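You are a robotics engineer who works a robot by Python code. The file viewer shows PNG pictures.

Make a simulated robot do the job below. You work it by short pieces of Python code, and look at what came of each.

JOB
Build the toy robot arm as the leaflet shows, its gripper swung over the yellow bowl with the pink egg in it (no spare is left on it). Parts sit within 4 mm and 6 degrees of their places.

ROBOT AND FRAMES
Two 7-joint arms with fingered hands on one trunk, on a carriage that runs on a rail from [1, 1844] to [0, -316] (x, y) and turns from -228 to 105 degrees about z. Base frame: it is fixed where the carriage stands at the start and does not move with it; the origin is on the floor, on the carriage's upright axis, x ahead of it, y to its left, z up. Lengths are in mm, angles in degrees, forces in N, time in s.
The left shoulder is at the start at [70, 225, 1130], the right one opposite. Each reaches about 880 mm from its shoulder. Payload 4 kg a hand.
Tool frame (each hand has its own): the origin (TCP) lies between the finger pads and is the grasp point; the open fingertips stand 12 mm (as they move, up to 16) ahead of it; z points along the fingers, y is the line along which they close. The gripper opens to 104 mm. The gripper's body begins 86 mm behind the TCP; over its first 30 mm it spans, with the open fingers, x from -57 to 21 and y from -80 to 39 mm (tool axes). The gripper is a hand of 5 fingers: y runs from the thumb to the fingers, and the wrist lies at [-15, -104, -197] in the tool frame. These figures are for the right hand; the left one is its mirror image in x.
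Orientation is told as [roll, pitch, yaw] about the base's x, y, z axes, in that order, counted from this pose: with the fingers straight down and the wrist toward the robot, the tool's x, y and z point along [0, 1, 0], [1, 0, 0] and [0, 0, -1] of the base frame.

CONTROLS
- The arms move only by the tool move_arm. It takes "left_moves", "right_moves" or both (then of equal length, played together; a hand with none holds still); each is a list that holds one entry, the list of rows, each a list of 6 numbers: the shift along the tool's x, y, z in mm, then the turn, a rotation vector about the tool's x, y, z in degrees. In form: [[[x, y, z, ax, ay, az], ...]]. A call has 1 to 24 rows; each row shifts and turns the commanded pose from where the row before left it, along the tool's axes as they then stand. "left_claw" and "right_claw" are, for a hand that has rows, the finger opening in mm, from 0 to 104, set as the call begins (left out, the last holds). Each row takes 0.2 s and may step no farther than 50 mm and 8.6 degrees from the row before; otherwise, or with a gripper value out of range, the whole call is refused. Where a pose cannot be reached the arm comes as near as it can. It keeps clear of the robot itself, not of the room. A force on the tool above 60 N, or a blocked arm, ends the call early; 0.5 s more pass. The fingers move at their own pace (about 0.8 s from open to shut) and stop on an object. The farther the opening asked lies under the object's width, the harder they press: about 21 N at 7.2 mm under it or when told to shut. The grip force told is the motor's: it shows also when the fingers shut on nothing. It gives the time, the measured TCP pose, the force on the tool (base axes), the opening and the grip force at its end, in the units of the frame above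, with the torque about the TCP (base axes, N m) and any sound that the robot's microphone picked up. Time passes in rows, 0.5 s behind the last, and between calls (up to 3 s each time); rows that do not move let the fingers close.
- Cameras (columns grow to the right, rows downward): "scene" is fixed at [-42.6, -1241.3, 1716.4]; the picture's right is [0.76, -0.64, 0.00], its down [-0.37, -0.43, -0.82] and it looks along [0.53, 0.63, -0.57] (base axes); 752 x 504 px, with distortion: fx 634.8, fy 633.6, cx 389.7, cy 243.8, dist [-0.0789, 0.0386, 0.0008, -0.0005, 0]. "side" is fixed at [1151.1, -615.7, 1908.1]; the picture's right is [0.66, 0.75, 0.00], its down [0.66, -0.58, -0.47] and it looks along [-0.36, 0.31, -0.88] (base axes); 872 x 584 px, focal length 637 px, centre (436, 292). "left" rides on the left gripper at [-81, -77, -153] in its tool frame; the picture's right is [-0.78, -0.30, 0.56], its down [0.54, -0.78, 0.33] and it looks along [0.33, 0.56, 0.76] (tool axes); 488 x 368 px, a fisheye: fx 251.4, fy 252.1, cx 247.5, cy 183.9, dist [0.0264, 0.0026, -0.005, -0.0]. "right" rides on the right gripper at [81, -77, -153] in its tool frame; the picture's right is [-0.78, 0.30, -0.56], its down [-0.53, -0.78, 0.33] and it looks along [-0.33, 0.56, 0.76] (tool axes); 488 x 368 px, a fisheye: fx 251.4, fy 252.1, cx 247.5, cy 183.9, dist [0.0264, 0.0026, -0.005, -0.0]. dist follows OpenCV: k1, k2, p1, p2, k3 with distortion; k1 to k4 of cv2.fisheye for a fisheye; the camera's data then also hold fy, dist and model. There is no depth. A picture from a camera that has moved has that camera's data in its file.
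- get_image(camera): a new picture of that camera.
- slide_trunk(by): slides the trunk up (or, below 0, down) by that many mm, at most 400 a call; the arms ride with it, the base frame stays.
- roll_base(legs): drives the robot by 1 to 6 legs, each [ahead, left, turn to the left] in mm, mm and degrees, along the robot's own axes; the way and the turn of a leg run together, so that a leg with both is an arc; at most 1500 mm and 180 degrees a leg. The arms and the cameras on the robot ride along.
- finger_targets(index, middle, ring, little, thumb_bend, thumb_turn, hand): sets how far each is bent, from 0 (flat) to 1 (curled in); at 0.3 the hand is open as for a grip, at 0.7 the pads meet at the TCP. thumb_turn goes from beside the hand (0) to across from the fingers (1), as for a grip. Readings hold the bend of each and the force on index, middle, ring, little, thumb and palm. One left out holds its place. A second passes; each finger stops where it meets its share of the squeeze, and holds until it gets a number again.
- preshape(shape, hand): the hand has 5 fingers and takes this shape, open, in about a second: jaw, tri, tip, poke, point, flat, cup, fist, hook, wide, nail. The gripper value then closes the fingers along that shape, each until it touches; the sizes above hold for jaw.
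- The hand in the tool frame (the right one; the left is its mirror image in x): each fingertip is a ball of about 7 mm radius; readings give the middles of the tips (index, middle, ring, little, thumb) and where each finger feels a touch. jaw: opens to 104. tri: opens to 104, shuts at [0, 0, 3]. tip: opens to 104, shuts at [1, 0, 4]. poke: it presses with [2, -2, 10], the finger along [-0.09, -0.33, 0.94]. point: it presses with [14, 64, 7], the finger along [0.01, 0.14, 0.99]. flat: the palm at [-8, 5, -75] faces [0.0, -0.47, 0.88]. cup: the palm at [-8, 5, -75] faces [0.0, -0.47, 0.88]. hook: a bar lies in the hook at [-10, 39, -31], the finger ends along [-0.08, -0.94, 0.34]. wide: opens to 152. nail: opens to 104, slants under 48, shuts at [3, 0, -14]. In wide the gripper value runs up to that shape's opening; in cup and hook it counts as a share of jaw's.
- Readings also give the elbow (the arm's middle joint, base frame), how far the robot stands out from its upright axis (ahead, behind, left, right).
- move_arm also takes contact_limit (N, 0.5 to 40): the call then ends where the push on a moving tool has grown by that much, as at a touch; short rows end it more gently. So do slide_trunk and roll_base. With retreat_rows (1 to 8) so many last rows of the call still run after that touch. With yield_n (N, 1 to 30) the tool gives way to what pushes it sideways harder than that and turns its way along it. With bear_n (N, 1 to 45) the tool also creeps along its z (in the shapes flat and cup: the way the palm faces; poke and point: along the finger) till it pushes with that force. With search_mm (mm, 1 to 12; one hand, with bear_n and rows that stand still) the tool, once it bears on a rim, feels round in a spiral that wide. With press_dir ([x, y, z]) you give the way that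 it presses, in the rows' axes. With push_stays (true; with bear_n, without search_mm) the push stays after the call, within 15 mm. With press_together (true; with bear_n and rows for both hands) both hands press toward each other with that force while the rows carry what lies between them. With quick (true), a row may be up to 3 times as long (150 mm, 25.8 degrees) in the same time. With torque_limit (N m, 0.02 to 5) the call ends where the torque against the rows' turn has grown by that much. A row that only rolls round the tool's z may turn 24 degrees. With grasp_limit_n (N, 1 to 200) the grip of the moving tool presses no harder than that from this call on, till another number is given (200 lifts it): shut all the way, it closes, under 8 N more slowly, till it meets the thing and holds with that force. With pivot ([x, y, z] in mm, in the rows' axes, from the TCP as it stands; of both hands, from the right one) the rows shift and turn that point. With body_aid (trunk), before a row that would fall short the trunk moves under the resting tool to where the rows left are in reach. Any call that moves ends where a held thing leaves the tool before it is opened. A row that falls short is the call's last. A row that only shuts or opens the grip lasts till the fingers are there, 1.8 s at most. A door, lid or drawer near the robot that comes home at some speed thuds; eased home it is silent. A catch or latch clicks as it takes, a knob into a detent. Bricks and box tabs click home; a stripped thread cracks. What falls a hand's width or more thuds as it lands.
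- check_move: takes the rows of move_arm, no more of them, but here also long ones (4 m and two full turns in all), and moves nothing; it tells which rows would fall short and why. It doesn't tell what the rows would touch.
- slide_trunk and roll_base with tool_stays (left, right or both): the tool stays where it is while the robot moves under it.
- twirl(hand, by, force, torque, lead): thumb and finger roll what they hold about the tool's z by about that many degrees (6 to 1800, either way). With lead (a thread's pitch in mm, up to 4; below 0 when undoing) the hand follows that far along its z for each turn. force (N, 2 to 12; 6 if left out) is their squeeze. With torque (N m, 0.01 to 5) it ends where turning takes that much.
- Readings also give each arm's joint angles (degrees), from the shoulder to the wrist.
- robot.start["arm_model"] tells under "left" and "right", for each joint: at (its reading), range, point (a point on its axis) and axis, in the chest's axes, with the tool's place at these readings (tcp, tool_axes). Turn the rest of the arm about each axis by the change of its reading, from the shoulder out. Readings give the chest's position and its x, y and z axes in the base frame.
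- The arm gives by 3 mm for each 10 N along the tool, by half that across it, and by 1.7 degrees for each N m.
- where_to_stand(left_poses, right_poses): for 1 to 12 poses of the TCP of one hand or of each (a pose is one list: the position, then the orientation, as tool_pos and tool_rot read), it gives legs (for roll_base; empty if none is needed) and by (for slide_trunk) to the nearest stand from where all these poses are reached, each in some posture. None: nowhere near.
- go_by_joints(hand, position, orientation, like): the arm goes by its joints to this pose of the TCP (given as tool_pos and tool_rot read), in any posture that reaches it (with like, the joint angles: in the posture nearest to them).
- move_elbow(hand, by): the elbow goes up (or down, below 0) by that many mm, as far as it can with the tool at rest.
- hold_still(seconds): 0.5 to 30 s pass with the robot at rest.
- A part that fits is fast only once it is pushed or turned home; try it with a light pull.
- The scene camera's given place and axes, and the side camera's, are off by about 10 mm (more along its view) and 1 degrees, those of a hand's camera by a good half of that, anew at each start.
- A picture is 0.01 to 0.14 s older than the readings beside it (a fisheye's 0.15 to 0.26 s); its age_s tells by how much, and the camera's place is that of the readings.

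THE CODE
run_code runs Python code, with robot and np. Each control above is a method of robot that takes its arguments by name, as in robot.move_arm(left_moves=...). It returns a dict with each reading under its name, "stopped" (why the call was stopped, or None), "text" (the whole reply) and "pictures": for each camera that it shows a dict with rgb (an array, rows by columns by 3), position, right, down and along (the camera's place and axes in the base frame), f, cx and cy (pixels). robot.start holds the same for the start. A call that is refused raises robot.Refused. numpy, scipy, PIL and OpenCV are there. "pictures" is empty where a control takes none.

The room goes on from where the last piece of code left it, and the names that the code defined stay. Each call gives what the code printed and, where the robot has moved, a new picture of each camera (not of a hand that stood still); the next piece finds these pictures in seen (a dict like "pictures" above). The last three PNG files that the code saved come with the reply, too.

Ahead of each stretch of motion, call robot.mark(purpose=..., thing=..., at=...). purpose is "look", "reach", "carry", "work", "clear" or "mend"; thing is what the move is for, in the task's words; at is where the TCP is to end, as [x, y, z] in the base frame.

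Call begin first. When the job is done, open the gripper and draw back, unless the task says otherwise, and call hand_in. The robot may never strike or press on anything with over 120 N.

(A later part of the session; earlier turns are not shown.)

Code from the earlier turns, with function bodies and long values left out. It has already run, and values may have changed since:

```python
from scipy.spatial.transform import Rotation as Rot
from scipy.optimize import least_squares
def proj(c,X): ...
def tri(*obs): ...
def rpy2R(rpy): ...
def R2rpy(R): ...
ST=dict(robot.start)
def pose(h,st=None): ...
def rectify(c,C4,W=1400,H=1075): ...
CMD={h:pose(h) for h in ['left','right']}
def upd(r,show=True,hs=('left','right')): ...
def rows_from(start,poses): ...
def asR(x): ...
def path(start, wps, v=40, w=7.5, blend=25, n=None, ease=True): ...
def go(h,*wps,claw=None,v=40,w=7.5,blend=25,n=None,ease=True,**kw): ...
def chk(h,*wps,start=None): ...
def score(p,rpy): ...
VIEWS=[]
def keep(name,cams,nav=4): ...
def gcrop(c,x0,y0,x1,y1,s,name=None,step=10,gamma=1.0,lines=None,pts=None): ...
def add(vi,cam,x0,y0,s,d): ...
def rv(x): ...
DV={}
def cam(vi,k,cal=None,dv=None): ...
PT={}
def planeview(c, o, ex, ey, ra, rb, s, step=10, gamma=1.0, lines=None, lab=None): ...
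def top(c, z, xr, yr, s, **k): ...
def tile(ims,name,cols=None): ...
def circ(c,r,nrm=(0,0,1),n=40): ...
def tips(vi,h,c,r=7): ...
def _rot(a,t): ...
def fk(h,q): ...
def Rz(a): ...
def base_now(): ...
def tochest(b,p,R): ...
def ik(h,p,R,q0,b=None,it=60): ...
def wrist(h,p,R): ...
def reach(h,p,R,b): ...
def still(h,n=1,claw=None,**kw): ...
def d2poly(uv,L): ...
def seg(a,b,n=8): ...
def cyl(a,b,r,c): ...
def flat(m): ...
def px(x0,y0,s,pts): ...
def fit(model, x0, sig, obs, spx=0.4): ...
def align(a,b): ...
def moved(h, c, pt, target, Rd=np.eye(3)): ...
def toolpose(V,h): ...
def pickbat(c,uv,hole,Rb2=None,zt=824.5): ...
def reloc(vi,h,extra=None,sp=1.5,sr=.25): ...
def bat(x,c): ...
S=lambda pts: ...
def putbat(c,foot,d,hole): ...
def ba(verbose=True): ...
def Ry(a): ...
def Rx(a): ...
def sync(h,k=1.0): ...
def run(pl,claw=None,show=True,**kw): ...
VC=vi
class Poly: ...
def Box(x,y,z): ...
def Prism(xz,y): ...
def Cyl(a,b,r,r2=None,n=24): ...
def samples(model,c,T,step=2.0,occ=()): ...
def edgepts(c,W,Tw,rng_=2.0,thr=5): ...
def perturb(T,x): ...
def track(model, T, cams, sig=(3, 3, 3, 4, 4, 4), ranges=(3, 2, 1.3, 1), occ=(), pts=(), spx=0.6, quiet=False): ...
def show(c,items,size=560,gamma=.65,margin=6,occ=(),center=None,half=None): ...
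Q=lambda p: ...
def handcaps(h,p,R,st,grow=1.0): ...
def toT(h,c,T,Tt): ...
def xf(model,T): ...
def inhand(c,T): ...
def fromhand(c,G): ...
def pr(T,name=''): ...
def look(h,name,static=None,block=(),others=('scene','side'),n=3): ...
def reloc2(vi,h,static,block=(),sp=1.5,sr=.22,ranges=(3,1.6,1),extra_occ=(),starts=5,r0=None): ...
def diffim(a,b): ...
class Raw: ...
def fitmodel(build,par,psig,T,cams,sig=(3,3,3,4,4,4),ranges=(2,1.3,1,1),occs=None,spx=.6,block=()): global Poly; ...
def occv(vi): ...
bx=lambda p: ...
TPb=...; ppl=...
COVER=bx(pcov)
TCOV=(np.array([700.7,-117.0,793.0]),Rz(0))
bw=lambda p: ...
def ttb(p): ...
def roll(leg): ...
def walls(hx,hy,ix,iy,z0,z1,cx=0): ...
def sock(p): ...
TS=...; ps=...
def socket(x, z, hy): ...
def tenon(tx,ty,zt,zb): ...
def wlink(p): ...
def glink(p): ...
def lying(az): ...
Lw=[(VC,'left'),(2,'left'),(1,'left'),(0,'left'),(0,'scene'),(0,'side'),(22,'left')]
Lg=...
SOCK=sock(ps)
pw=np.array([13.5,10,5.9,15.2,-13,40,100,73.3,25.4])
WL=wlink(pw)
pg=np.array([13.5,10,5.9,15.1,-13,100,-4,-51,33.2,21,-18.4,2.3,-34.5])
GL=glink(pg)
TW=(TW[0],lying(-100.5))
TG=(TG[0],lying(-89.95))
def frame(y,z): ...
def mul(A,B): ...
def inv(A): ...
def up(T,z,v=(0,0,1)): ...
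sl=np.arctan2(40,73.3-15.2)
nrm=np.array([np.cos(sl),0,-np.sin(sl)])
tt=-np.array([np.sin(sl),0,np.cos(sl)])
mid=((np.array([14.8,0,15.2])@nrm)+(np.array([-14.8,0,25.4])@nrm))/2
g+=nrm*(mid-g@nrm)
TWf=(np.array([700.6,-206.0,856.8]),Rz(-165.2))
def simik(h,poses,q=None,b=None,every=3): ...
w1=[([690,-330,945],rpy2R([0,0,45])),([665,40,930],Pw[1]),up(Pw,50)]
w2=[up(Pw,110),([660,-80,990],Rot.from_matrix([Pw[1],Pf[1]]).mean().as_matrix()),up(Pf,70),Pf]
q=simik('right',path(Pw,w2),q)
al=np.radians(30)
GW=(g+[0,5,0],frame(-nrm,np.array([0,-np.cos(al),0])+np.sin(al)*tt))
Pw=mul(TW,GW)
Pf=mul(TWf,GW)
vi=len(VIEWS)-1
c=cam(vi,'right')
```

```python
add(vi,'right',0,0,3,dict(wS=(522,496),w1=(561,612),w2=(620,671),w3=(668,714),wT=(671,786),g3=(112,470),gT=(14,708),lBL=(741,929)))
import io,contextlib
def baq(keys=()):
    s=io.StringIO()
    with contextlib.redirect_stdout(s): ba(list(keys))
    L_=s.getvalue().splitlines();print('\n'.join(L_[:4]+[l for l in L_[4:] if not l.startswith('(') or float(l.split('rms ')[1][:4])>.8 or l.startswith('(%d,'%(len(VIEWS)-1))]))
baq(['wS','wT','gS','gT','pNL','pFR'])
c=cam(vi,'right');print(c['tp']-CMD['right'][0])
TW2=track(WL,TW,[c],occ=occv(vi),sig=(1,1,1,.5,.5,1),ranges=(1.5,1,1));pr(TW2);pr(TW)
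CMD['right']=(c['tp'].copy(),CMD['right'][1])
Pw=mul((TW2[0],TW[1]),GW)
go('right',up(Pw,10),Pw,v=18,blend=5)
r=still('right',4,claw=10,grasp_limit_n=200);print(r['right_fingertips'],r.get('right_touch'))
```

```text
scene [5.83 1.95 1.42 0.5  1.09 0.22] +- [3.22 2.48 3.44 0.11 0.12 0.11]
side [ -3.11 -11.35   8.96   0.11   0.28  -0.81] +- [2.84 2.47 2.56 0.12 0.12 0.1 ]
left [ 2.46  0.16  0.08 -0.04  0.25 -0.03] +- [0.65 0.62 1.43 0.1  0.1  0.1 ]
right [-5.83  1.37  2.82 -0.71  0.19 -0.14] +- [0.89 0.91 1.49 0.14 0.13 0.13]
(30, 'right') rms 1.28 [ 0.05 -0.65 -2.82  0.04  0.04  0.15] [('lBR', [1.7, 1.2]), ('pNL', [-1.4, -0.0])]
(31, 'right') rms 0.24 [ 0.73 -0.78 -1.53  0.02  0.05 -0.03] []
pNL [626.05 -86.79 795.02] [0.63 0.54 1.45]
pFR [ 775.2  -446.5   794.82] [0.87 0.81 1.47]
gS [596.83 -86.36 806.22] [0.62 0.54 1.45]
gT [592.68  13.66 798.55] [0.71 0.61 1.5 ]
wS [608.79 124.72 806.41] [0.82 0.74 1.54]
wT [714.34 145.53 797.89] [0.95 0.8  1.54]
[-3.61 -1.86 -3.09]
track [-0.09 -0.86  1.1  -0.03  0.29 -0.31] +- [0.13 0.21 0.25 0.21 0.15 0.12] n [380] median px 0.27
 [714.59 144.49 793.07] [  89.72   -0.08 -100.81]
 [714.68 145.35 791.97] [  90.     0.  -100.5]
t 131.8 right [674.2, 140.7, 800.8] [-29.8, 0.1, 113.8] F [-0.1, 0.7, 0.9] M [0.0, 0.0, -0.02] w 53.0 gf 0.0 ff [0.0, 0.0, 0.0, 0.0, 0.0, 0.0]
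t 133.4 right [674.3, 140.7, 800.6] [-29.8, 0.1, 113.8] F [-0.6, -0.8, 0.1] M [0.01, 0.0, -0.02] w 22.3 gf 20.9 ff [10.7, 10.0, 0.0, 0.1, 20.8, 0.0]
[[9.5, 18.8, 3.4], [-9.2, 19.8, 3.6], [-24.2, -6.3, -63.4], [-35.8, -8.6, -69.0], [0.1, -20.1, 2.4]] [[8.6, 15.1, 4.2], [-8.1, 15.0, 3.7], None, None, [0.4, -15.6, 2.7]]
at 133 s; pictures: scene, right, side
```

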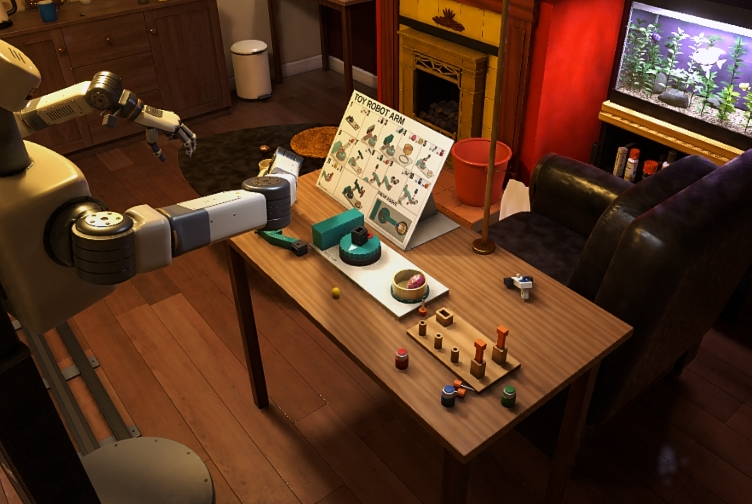

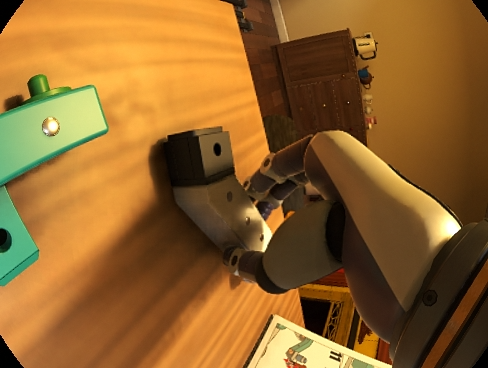

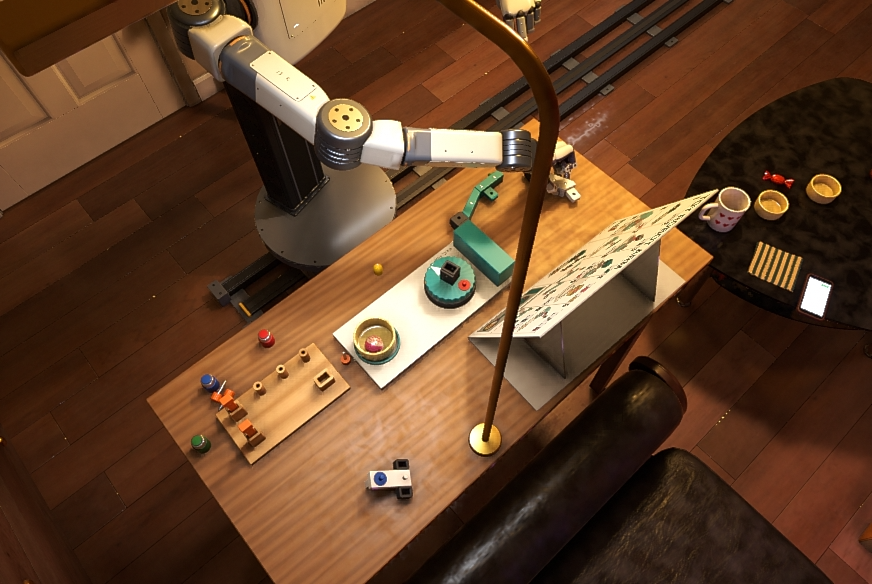

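```python
import json,glob
print(open('now.json').read()[:600])
fs=sorted(glob.glob('pics/*_right.json'));print(fs[-12:])
for f in fs[-10:]:
    j=json.load(open(f));print(f,{k:j[k] for k in j if k in('position','age_s','time','t')})
print(VIEWS[-1]['right']['position'],seen['right']['position'],robot.get_image(camera='right')['pictures']['right']['position'])
```

```text
{"scene": "pics/441_scene", "right": "pics/441_right", "left": "pics/441_left", "side": "pics/441_side"}
['pics/410_right.json', 'pics/411_right.json', 'pics/412_right.json', 'pics/413_right.json', 'pics/414_right.json', 'pics/424_right.json', 'pics/426_right.json', 'pics/427_right.json', 'pics/428_right.json', 'pics/429_right.json', 'pics/438_right.json', 'pics/441_right.json']
pics/412_right.json {'position': [590.1, -365.2, 1042.7], 'age_s': 0.191}
pics/413_right.json {'position': [590.1, -365.2, 1042.7], 'age_s': 0.191}
pics/414_right.json {'position': [590.1, -365.2, 1042.7], 'age_s': 0.191}
pics/424_right.json {'position': [590.1, -365.2, 1042.7], 'age_s': 0.191}
pics/426_right.json {'position': [563.6, 7.5, 932.5], 'age_s': 0.169}
pics/427_right.json {'position': [563.6, 7.5, 932.5], 'age_s': 0.169}
pics/428_right.json {'position': [563.6, 7.5, 932.5], 'age_s': 0.169}
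pics/429_right.json {'position': [563.6, 7.5, 932.5], 'age_s': 0.169}
pics/438_right.json {'position': [563.6, 7.5, 932.5], 'age_s': 0.169}
pics/441_right.json {'position': [570.3, 9.1, 893.5], 'age_s': 0.193}
[563.6   7.5 932.5] [570.3   9.1 893.5] [570.3   9.1 893.5]
at 133 s; pictures: none, as the robot has not moved
```

```python
def mid_R(A,B,t): return A@Rot.from_rotvec(Rot.from_matrix(A.T@B).as_rotvec()*t).as_matrix()
CMD['right']=((CMD['right'][0]*.3+pose('right')[0]*.7),CMD['right'][1])
robot.mark(purpose='carry',thing='white link',at=[float(x) for x in Pf[0]])
P0=CMD['right']
go('right',up(P0,40),v=20,show=False)
go('right',([668,110,915],P0[1]),([665,-70,990],mid_R(Pw[1],Pf[1],.5)),up(Pf,75),v=38,w=7,blend=30)
print(ST['right_joint angles'],ST['right_elbow'])
go('right',up(Pf,36),v=13)
V=keep('white over',['right','scene','side','left']);vi=len(VIEWS)-1;cams=[cam(vi,k) for k in('right','scene','side','left')];c=cams[0]
T0=mul((c['tp'],c['tR']),inv(GW));print(c['tp']-CMD['right'][0])
tile([show(k,[(WL,T0),(SOCK,TS,(255,0,0))],size=600,gamma=.7) for k in cams],'a.png',2)
```

```text
t 138.7 right [689.9, -215.8, 973.3] [60.1, -34.5, 14.8] F [0.5, 0.2, 0.6] M [0.02, 0.01, -0.01] w 21.8 gf 21.1 ff [10.6, 9.8, 0.1, 0.0, 20.5, 0.0]
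[32.7, 57.7, -31.2, 84.7, 149.5, -32.7, -40.0] [308.2, -545.8, 979.5]
t 139.8 right [690.3, -215.2, 935.3] [59.9, -34.5, 14.8] F [-0.9, 0.2, -0.5] M [-0.01, -0.02, 0.01] w 21.8 gf 20.8 ff [10.6, 9.8, 0.0, 0.0, 20.6, 0.0]
[ 1.72 -1.17  0.43]
at 140 s; pictures: scene, right, side, a.png
```

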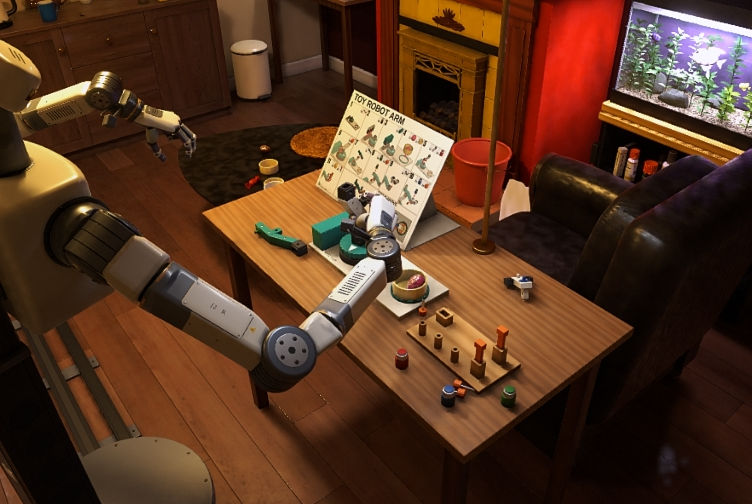

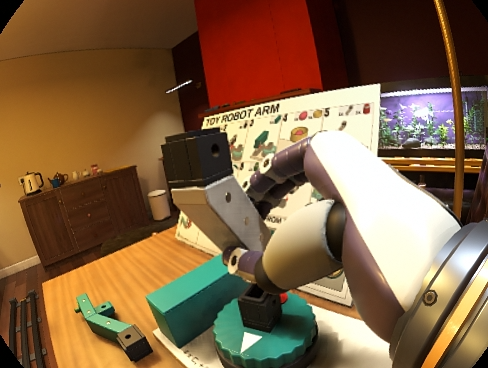

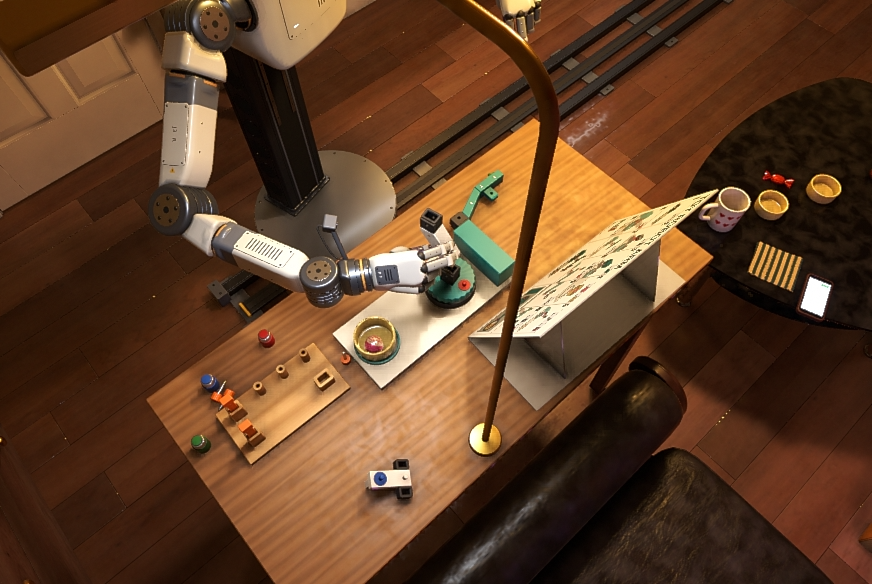

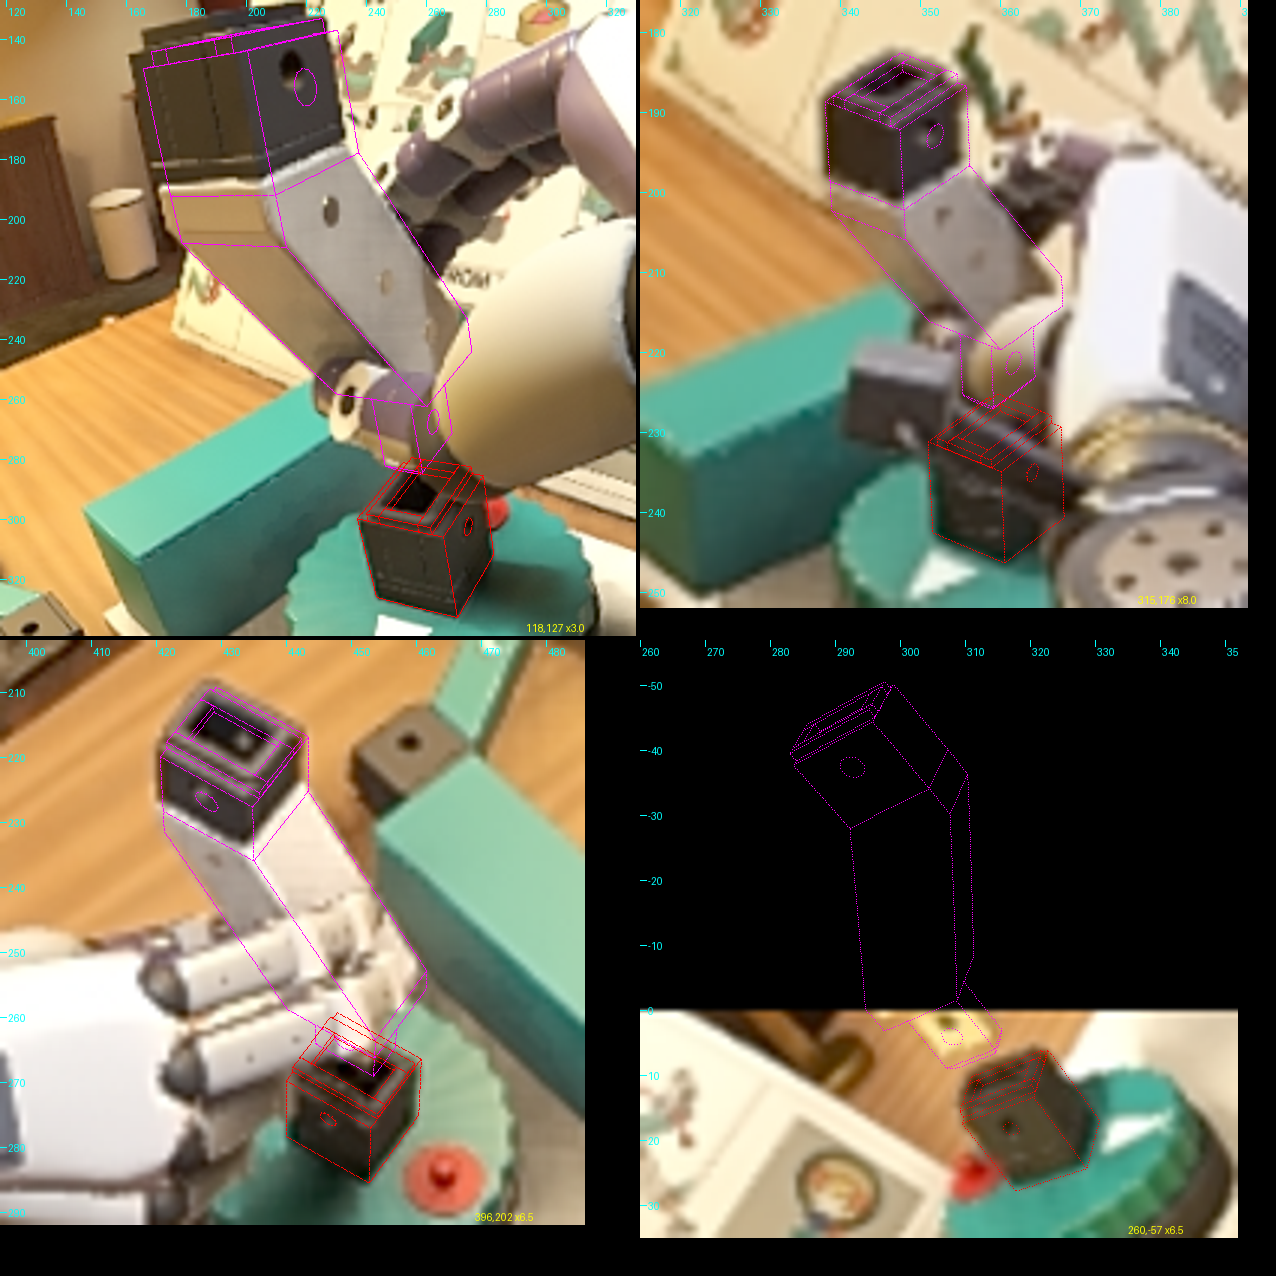

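```python
def track(model,T,cams,sig=(3,3,3,4,4,4),ranges=(3,2,1.3,1),occ=(),pts=(),spx=.6,quiet=False,block=(),wts=None):
    x=np.zeros(6);sig=np.array(sig,float)
    def solve(D,x):
        def f(x):
            p,R=perturb(T,x);r=[np.zeros(0)]
            for c,X,q,nn,w in D: r.append(((proj(c,X@R.T+p)-q)*nn).sum(1)*w/spx)
            r=np.concatenate(r);r=np.sign(r)*np.sqrt(np.log1p(r**2))
            return np.concatenate([x/sig,r]+[(proj(c,R@np.array(X,float)+p)[0]-q)/.3 for c,X,q in pts])
        return least_squares(f,x,max_nfev=20)
    if pts: s=solve([],x);x=s.x
    for rg in ranges:
        p,R=perturb(T,x);D=[]
        for i,c in enumerate(cams):
            X,Tn,_=samples(model,c,(p,R),2.0 if c.get('model')=='fisheye' else 1.5,occ)
            if len(X)==0: continue
            W=X@R.T+p;q,nn,ok,w=edgepts(c,W,Tn@R.T,rg if c.get('model')=='fisheye' else min(rg,1.5))
            for B in block: ok&=~B.hit(c['position'],W,-.5)
            D.append((c,X[ok],q[ok],nn[ok],w[ok]*(wts[i] if wts else 1)))
        s=solve(D,x);x=s.x
    if not quiet:
        p,R=perturb(T,x)
        print('track',x,'+-',np.sqrt(np.diag(np.linalg.pinv(s.jac.T@s.jac))),'n/med',[(len(X),round(float(np.median(np.abs(((proj(c,X@R.T+p)-q)*nn).sum(1)))),2)) for c,X,q,nn,w in D if len(X)])
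    return perturb(T,x)
L=[(0,'scene'),(0,'side'),(0,'left'),(0,'right'),(2,'left'),(3,'left'),(4,'left'),(7,'left'),(10,'left'),(13,'left'),(VC,'left'),(24,'right'),(27,'right')]
ppl,TPb=fitmodel(bx,ppl,[1,1,1],TPb,[cam(*g) for g in L],sig=(2,2,1,.02,.02,1),occs=[occv(g[0]) for g in L],ranges=(1.3,1))
L=[(22,'scene'),(22,'side'),(22,'left'),(30,'right')];TCOV=track(COVER,TCOV,[cam(*g) for g in L[:2]],sig=(.7,.7,1,.05,.05,.2),ranges=(1,1));pr(TCOV)
L=[(2,'left'),(4,'left'),(7,'left'),(10,'left'),(11,'left'),(13,'left'),(14,'left'),(15,'left'),(VC,'left'),(0,'side'),(0,'scene')]
ps=np.array([832.1,14.8,13.5,865.8,10.3,868.6,10.75,6.3,856.8]);SOCK=sock(ps)
TS=track(SOCK,TS,[cam(*g) for g in L],sig=(1,1,1,.01,.01,1),ranges=(1.3,1,1),quiet=True);pr(TS,'socket')
BASE=xf(bx(ppl),TPb)+xf(COVER,TCOV);TTAB=[Cyl([*TS[0][:2],795],[*TS[0][:2],832],48,None,24)]
STATIC=BASE+xf(SOCK,TS)+xf(GL,TG)
c=reloc2(vi,'right',STATIC,TTAB+xf(WL,T0));cl=reloc2(vi,'left',STATIC,TTAB);cams=[c,cams[1],cams[2],cl];occ=handcaps('right',c['tp'],c['tR'],ST,2)
Tw=track(WL,mul((c['tp'],c['tR']),inv(GW)),cams,occ=occ,pts=[(c,[40,13.7,100],np.array([291,68])/3+[118,127]),(cl,[0,-6,0],np.array([947-640,1022-640])/6.5+[260,-57])],ranges=(2,1.5,1,1));pr(Tw,'link');print('tip',Tw[0]+Tw[1]@[0,0,-13])
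tile([show(k,[(WL,Tw),(SOCK,TS,(255,0,0))],size=600,gamma=.7,occ=occ) for k in cams[:3]]+[show(cl,[(WL,Tw),(SOCK,TS,(255,0,0))],size=600,center=TS[0]+[0,0,865],half=20)],'a.png',2)
```

```text
par [150.03 360.32  12.71] +- [0.06 0.09 0.11] median px 0.22
 [ 700.8  -266.65  782.25] [-0.13 -0.13 -0.1 ]
track [-0.1   0.64  1.09  0.02  0.   -0.06] +- [0.17 0.17 0.25 0.05 0.05 0.13] n/med [(137, 0.15), (185, 0.12)]
 [ 700.6  -116.36  794.09] [ 0.02  0.   -0.06]
socket [ 700.44 -206.04   -0.05] [   0.     -0.   -165.14]
reloc2 [ 0.59  1.14 -2.46 -0.05 -0.19 -0.01] n 579 scores [263, 261, 261, 261, 260]
reloc2 [ 0.07 -0.13 -1.27  0.09  0.05  0.03] n 504 scores [247, 247, 247, 247, 247]
track [-2.84 -1.63  4.29 -0.59 -0.33  0.69] +- [0.12 0.22 0.08 0.12 0.08 0.19] n/med [(373, 0.29), (152, 0.38), (237, 0.29), (21, 0.53)]
link [ 700.18 -207.71  895.09] [   0.77    0.29 -164.5 ]
tip [ 700.29 -207.86  882.09]
at 140 s; pictures: a.png
```

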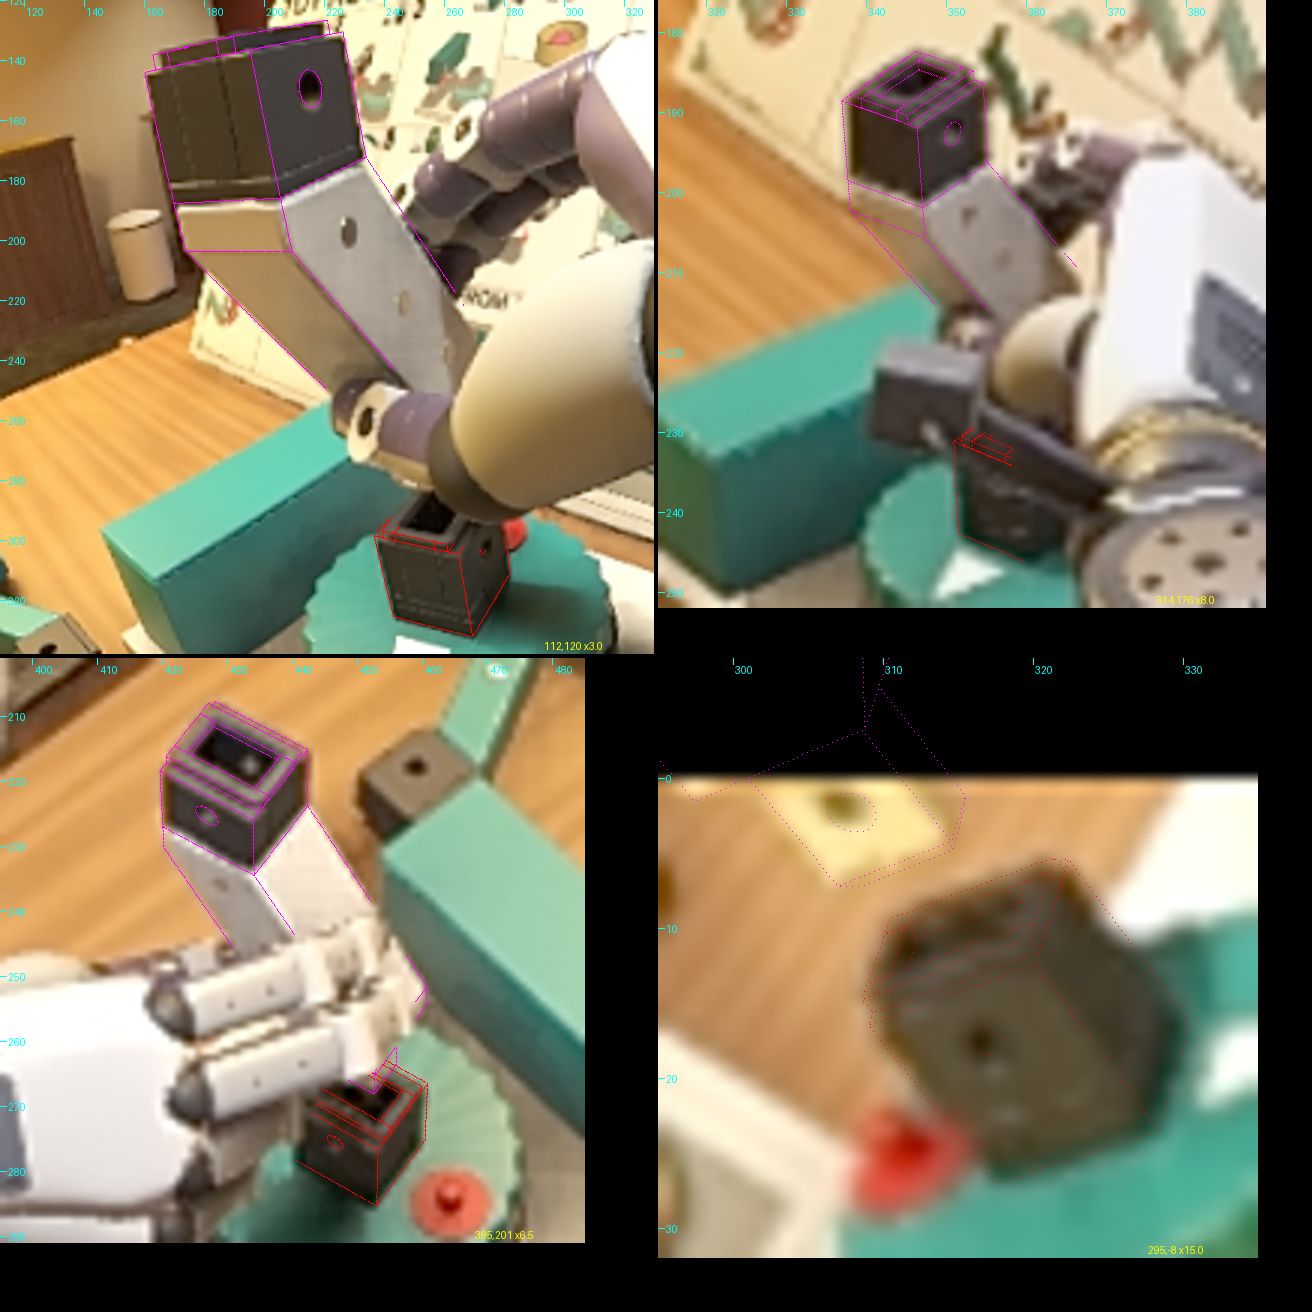

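```python
TWf=(np.array([700.44,-206.04,856.8]),TS[1])
CMD['right']=(c['tp'].copy(),CMD['right'][1])
p1,R1=toT('right',c,(Tw[0]+[.3,0,0],Tw[1]),up(TWf,33))
r=run({'right':[(p1,R1)]*2+[(p1-[0,0,z],R1) for z in(4,8,12,16,21,26,31,35,38)]},contact_limit=6)
print('hole z about',CMD['right'][0][2]-p1[2]+856.8+33,ST['right_joint angles'],ST['right_elbow'])
```

```text
t 142.4 right [689.3, -215.2, 894.7] [60.8, -34.4, 13.6] F [3.7, 0.0, 4.2] M [0.01, -0.09, 0.01] w 21.7 gf 21.2 ff [11.8, 12.2, 0.1, 0.0, 18.8, 0.1]
hole z about 851.8 [23.4, 46.0, -19.3, 77.2, 139.9, -39.6, -44.2] [291.4, -508.4, 912.0]
at 142 s; pictures: scene, right, side
```

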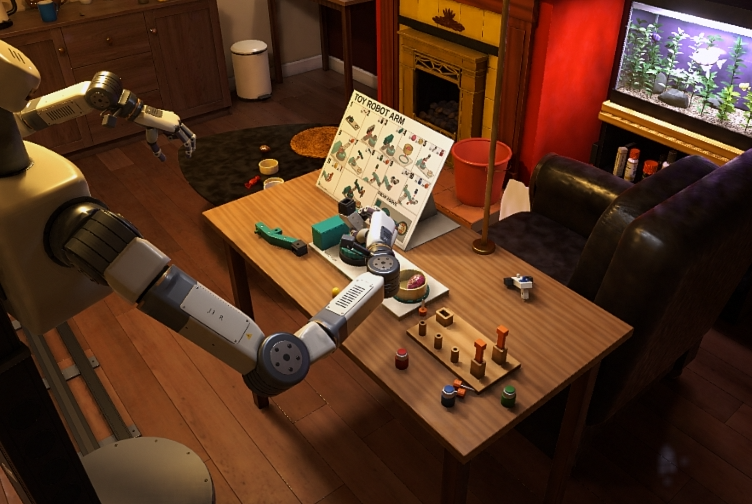

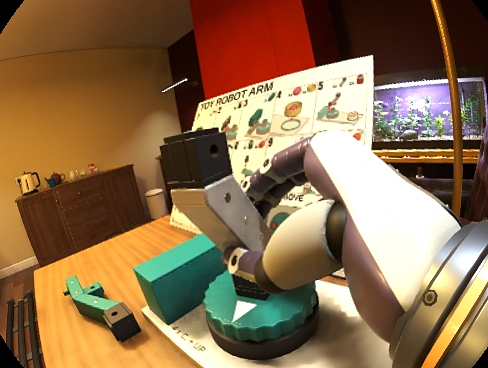

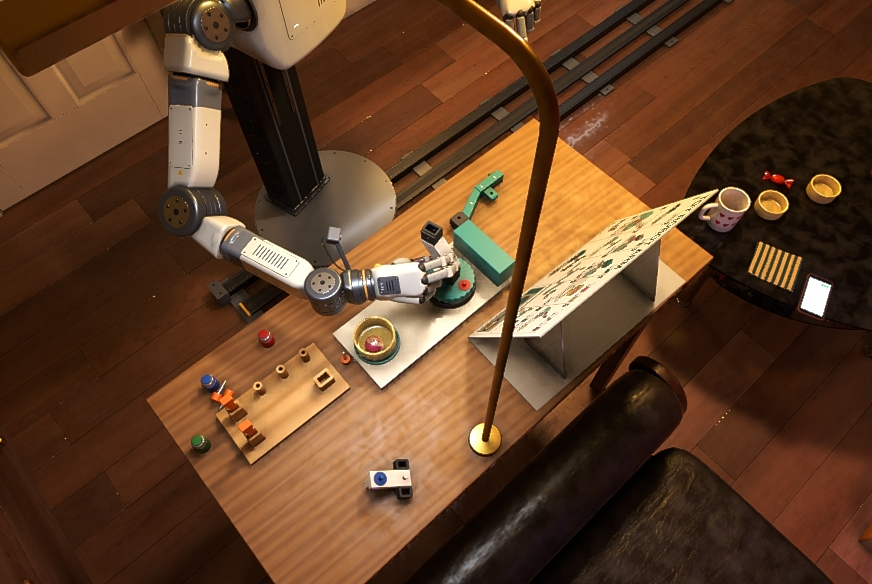

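```python
def lookall(h,name,others=('scene','side'),block=(),static=None,n=3,k=.3):
    V=keep(name,[h,*others],n);vi=len(VIEWS)-1;out=[]
    for hh in [h,*others]:
        if hh in('left','right'):
            DV[(vi,hh)]=np.r_[(CMD[hh][0]-cam(vi,hh,None,{})['tp'])*k,0,0,0]
            oh='left' if hh=='right' else 'right'
            out.append(reloc2(vi,hh,static or STATIC,list(block)+TTAB,extra_occ=handcaps(oh,*pose(oh),ST,5)))
        else: out.append(cam(vi,hh))
    print('seen-cmd',out[0]['tp']-CMD[h][0]);return out
G=inhand(c,Tw)
cams=lookall('right','white in',('scene','side','left'),xf(WL,TWf),k=0);c=cams[0];occ=handcaps('right',c['tp'],c['tR'],ST,2)
Tw=track(WL,fromhand(c,G),cams,occ=occ,block=xf(SOCK,TS),ranges=(3,2,1.3,1));pr(Tw,'link')
tile([show(k,[(WL,Tw),(SOCK,TS,(255,0,0))],size=600,gamma=.7,occ=occ) for k in cams[:3]]+[show(cams[3],[(WL[:1],Tw),(SOCK,TS,(255,0,0))],size=600,center=TS[0]+[0,0,865],half=20)],'a.png',2)
```

```text
reloc2 [ 1.    0.86 -2.72 -0.17 -0.12  0.02] n 537 scores [259, 259, 259, 259, 257]
reloc2 [ 0.08  0.01 -1.28  0.1   0.08  0.01] n 466 scores [234, 234, 234, 233, 233]
seen-cmd [ 0.43 -0.74  3.37]
track [ 0.39  0.59  0.36 -0.12 -0.8   0.87] +- [0.14 0.29 0.1  0.15 0.09 0.19] n/med [(357, 0.36), (152, 0.33), (230, 0.33), (19, 0.17)]
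link [ 701.05 -206.29  855.53] [   0.5     0.83 -164.34]
at 142 s; pictures: a.png
```

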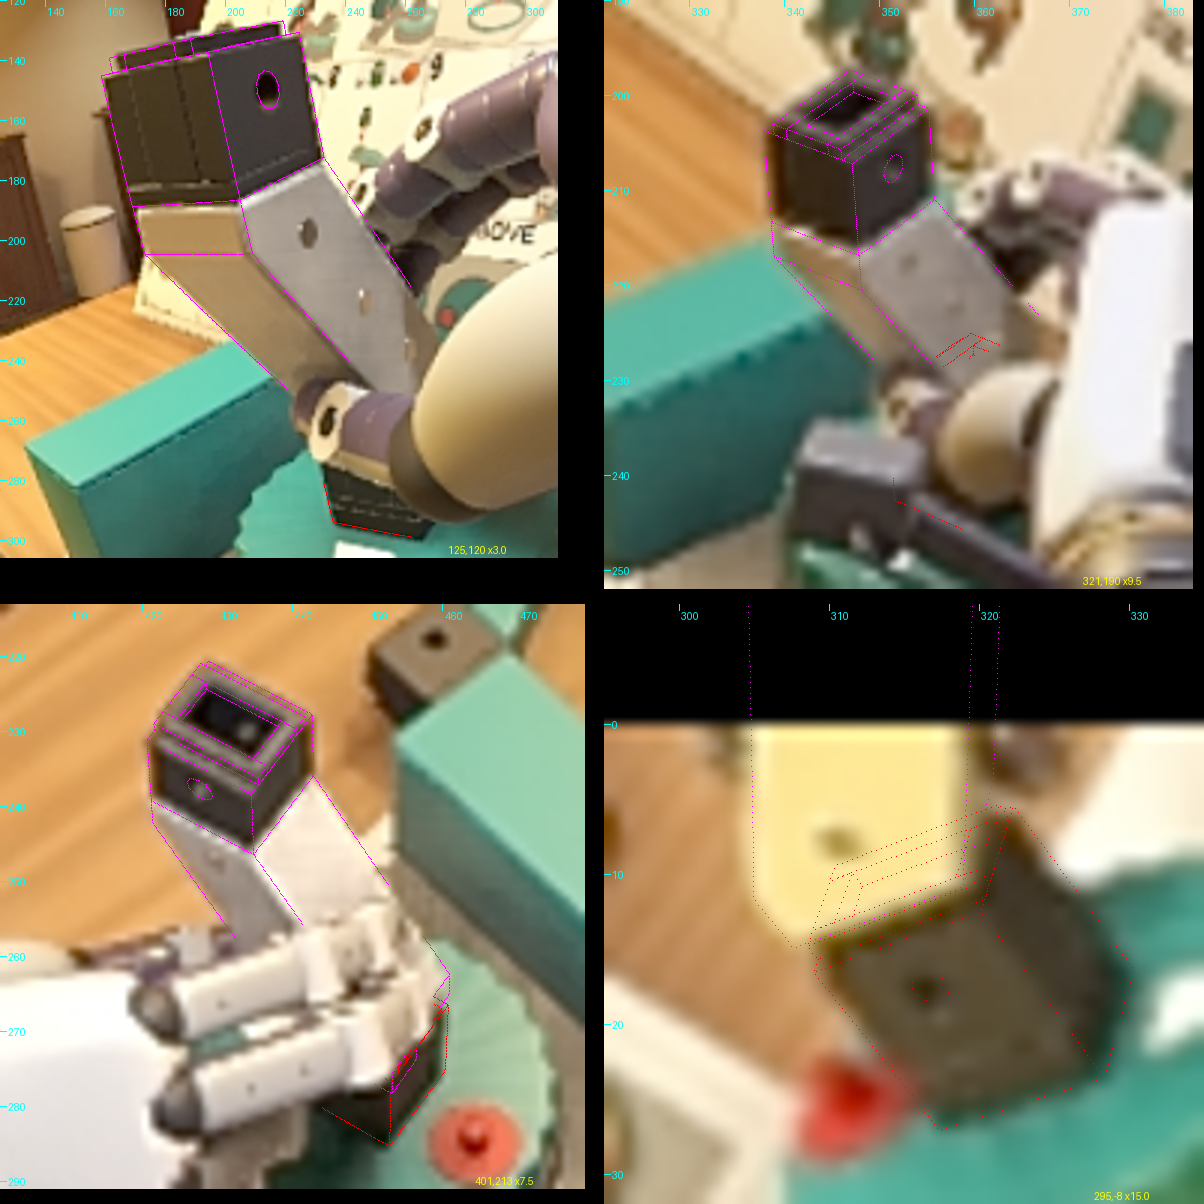

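```python
robot.mark(purpose='work',thing='white link',at=[689,-215,895])
p,R=CMD['right']
r=run({'right':[(p+[1,0,-z],R) for z in(2,4,6,6)]},contact_limit=9);print(r.get('right_mean force'))
p2,R=CMD['right'];print(p2-p)
top_=np.array([p2[0],p2[1],p[2]+3.4+3.5])
r=run({'right':[(p2+(top_-p2)*t,R) for t in(.4,.7,1,1,1)]});print(r.get('right_mean force'))
```

```text
t 143.4 right [690.4, -215.0, 892.6] [61.1, -34.8, 13.5] F [0.0, -1.2, 11.6] M [0.07, -0.09, 0.02] w 21.8 gf 20.4 ff [12.7, 12.2, 0.1, 0.0, 18.8, 0.1]
None
[ 1.  0. -6.]
t 144.5 right [689.5, -215.5, 899.5] [60.6, -34.1, 13.8] F [0.6, -0.2, -0.9] M [-0.04, -0.05, 0.02] w 21.7 gf 21.0 ff [10.6, 10.4, 0.0, 0.0, 21.0, 0.0]
[0.66, -0.48, -1.45]
at 145 s; pictures: scene, right, side
```

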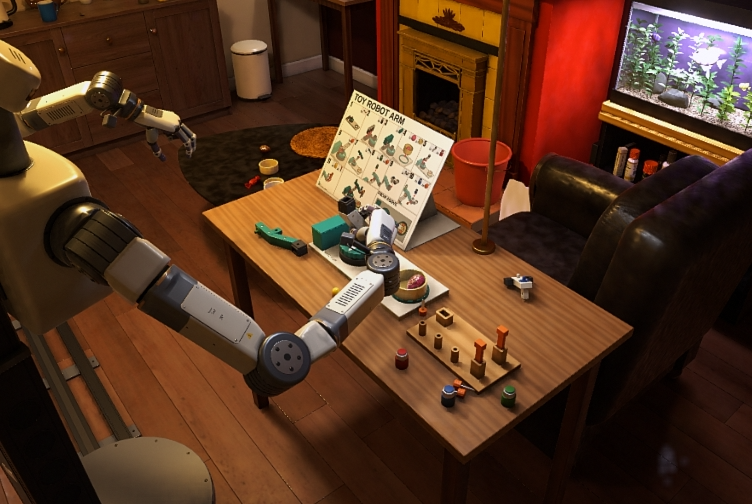

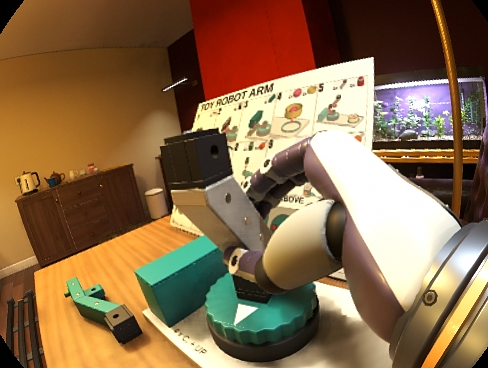

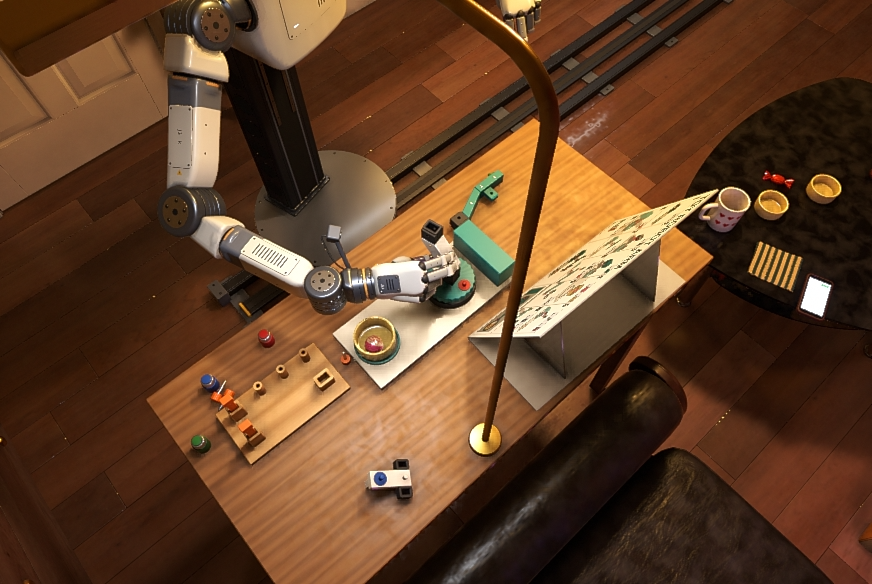

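```python
p,R=CMD['right']
r=run({'right':[(p-[0,0,z],R) for z in(2.5,5,5)]})
robot.mark(purpose='clear',thing='white link',at=[680,-275,935])
still('right',2,claw=46,show=False)
p,R=CMD['right'];Rm=rpy2R([0,0,90])
go('right',(p-R[:,2]*45,R),v=20,show=False)
robot.mark(purpose='reach',thing='red motor',at=[548,-547,802])
go('right',(p-R[:,2]*75+[0,0,15],R),([590,-440,935],mid_R(R,Rm,.7)),([548.4,-546.8,880],Rm),([548.4,-546.8,842],Rm),v=36,blend=20)
print(ST['right_joint angles'],ST['right_elbow'])
V=keep('red above',['right','scene','side','left']);vi=len(VIEWS)-1;c=cam(vi,'right')
gcrop(c,0,0,488,368,3,'a.png',gamma=.9,step=0,pts=[PT[k] for k in['pNR','pNL','T1','T2','T3','tNL','mR','mB','gS']])
```

```text
t 145.2 right [690.2, -214.2, 895.2] [60.7, -34.2, 13.8] F [0.8, -0.6, 1.0] M [0.0, -0.06, 0.01] w 21.7 gf 21.3 ff [11.0, 10.9, 0.0, 0.0, 20.4, 0.0]
t 151.6 right [547.1, -548.5, 845.0] [0.1, -0.1, 89.7] F [0.1, 0.8, -0.2] M [-0.02, 0.0, 0.01] w 46.7 gf 0.2 ff [0.0, 0.0, 0.0, 0.0, 0.0, 0.0]
[17.3, 79.7, -18.6, 68.9, 118.2, -88.2, -94.9] [242.5, -617.4, 1068.8]
at 152 s; pictures: scene, right, side, a.png
```

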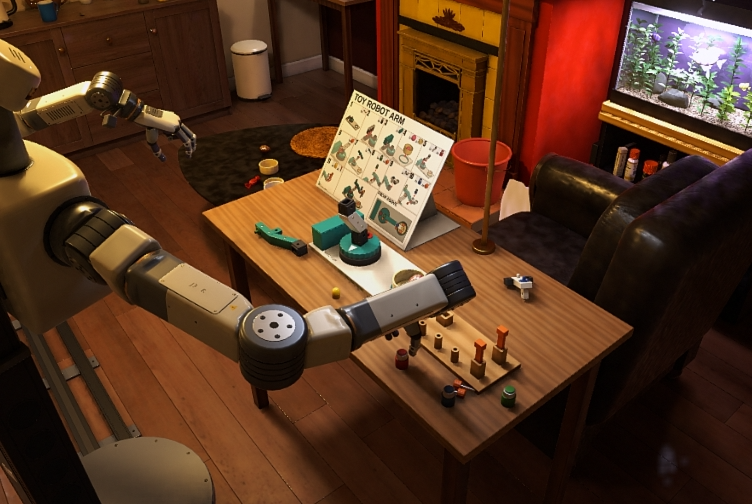

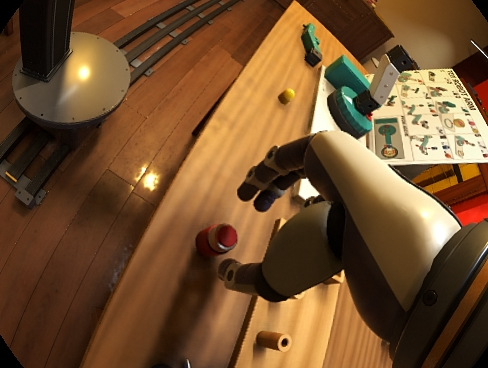

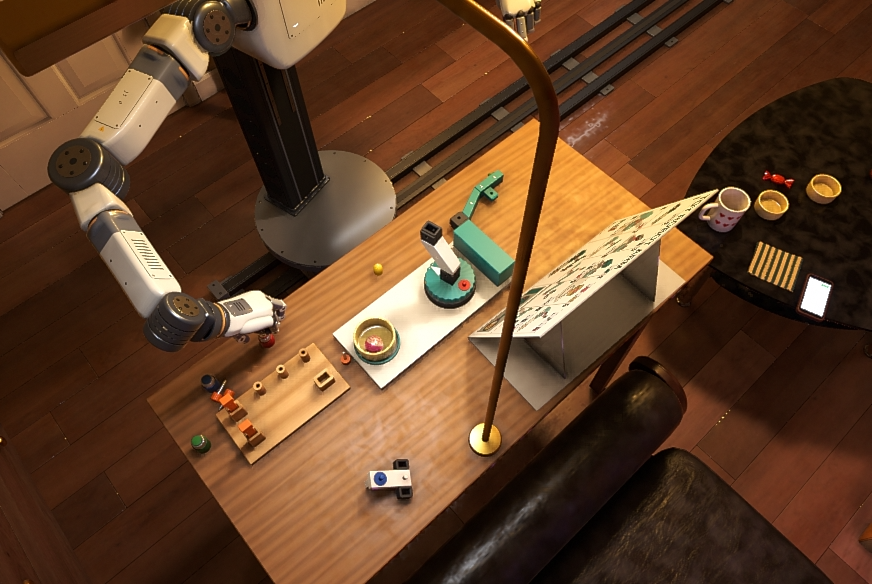

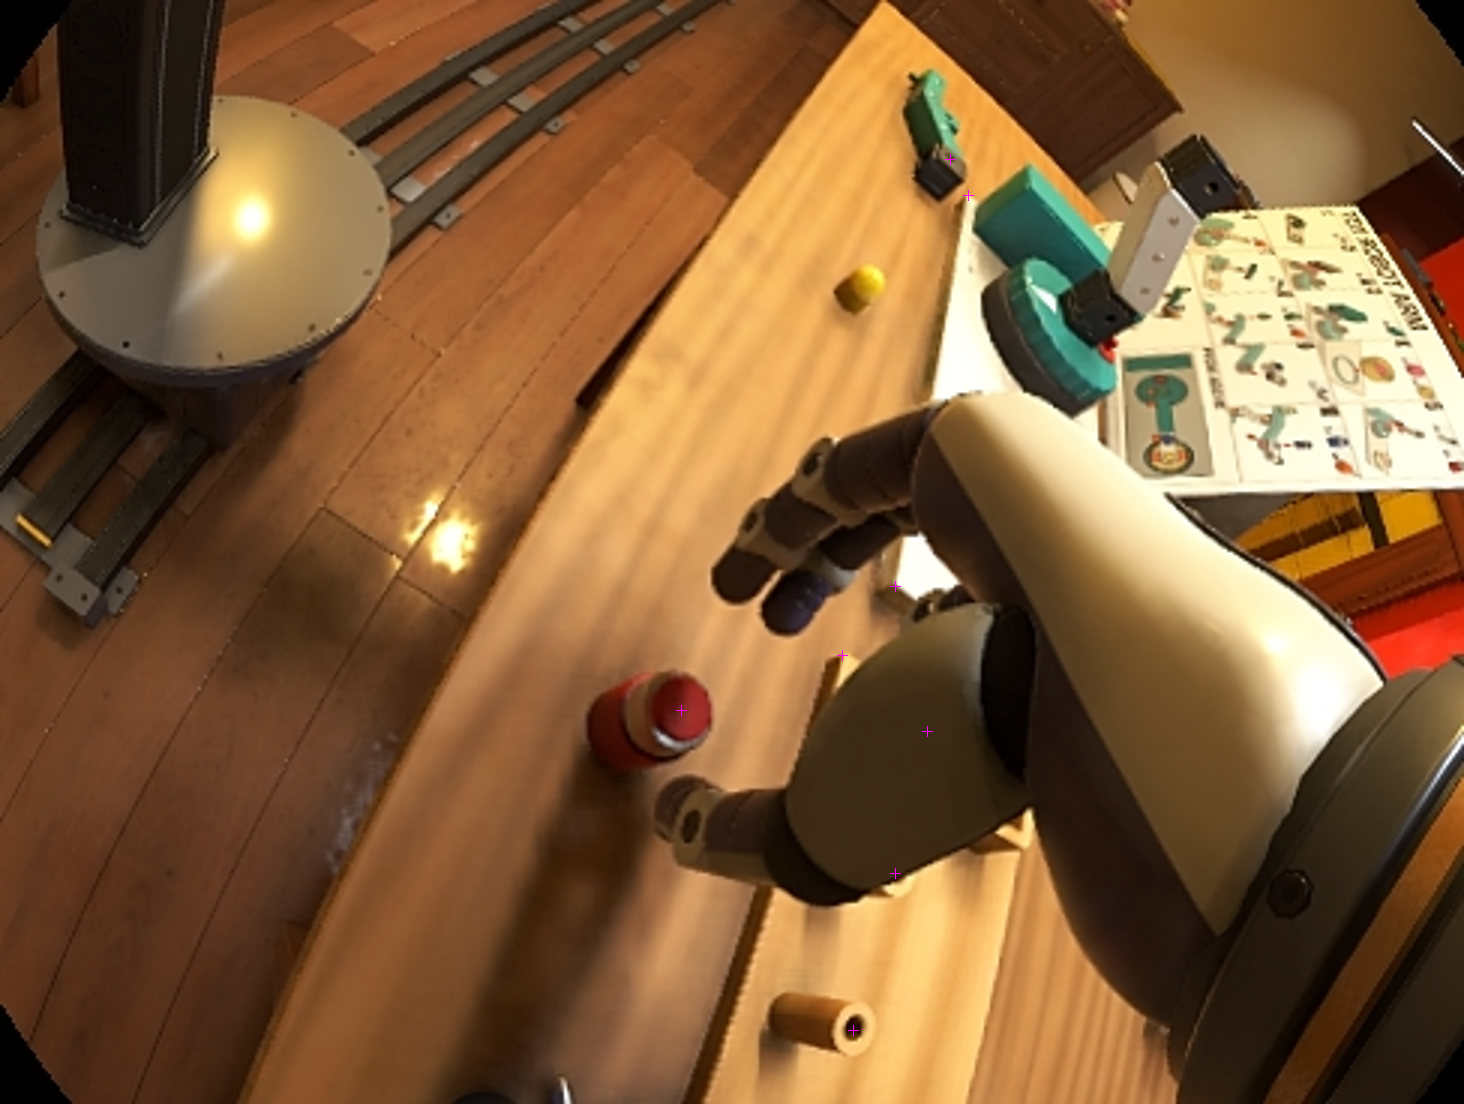

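```python
add(vi,'right',0,0,3,dict(T3=(853,1027),mR=(682,707),pNR=(895,586),tNL=(841,657),pNL=(968,196)))
c=reloc(vi,'right')
mot=lambda p:[Cyl([0,0,0],[0,0,p[1]],p[0]),Cyl([0,0,p[1]],[0,0,p[3]],p[2]),Cyl([0,0,p[3]],[0,0,p[5]],p[4])]
L=[(vi,'right'),(27,'right'),(12,'left'),(0,'scene'),(0,'side'),(9,'left')]
pm,TM=fitmodel(mot,[13,24,11.5,34,9.5,38],[1,3,1,2,1,1],(np.array([548.3,-546.8,778.8]),np.eye(3)),[cam(*g) for g in L],sig=(1,1,.5,.01,.01,.01),occs=[occv(g[0]) for g in L])
peg=lambda p:[Cyl([0,0,0],[0,0,p[1]],p[0]),Cyl([0,0,p[1]],[0,0,p[3]],p[2],None,16)]
Lp=[(2,'left'),(10,'left'),(11,'left'),(13,'left'),(14,'left'),(15,'left'),(0,'side'),(VC,'left')]
pp,TPG=fitmodel(peg,[12,1,3.3,10],[1,.5,.5,2],(np.array([731.3,-197.8,832]),np.eye(3)),[cam(*g) for g in Lp],sig=(1,1,.5,.01,.01,.01),occs=[occv(g[0]) for g in Lp],block=xf(SOCK,TS))
print('peg in turntable frame',TS[1].T@(TPG[0]-TS[0]))
tile([show(cam(*g),[(mot(pm),TM)],size=380,gamma=.7) for g in L[:4]]+[show(cam(*g),[(peg(pp),TPG)],size=380,gamma=.8) for g in [Lp[i] for i in(0,3,5,7)]],'a.png',4)
```

```text
reloc [-0.09 -0.94  0.59  0.08 -0.04  0.09] res px [-0.2  0.1 -0.1  0.4  0.1 -0.   0.3 -1.  -0.1  0.1]
par [13.34 24.05 11.5  34.63  8.92 37.37] +- [0.08 0.31 0.08 0.29 0.09 0.29] median px 0.26
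 [ 548.3  -547.51  779.15] [-0.  0.  0.]
par [12.44  0.68  3.58 10.18] +- [0.08 0.19 0.07 0.22] median px 0.31
 [ 732.88 -198.44  831.27] [-0. -0.  0.]
peg in turntable frame [-33.28   1.03 831.31]
at 152 s; pictures: a.png
```

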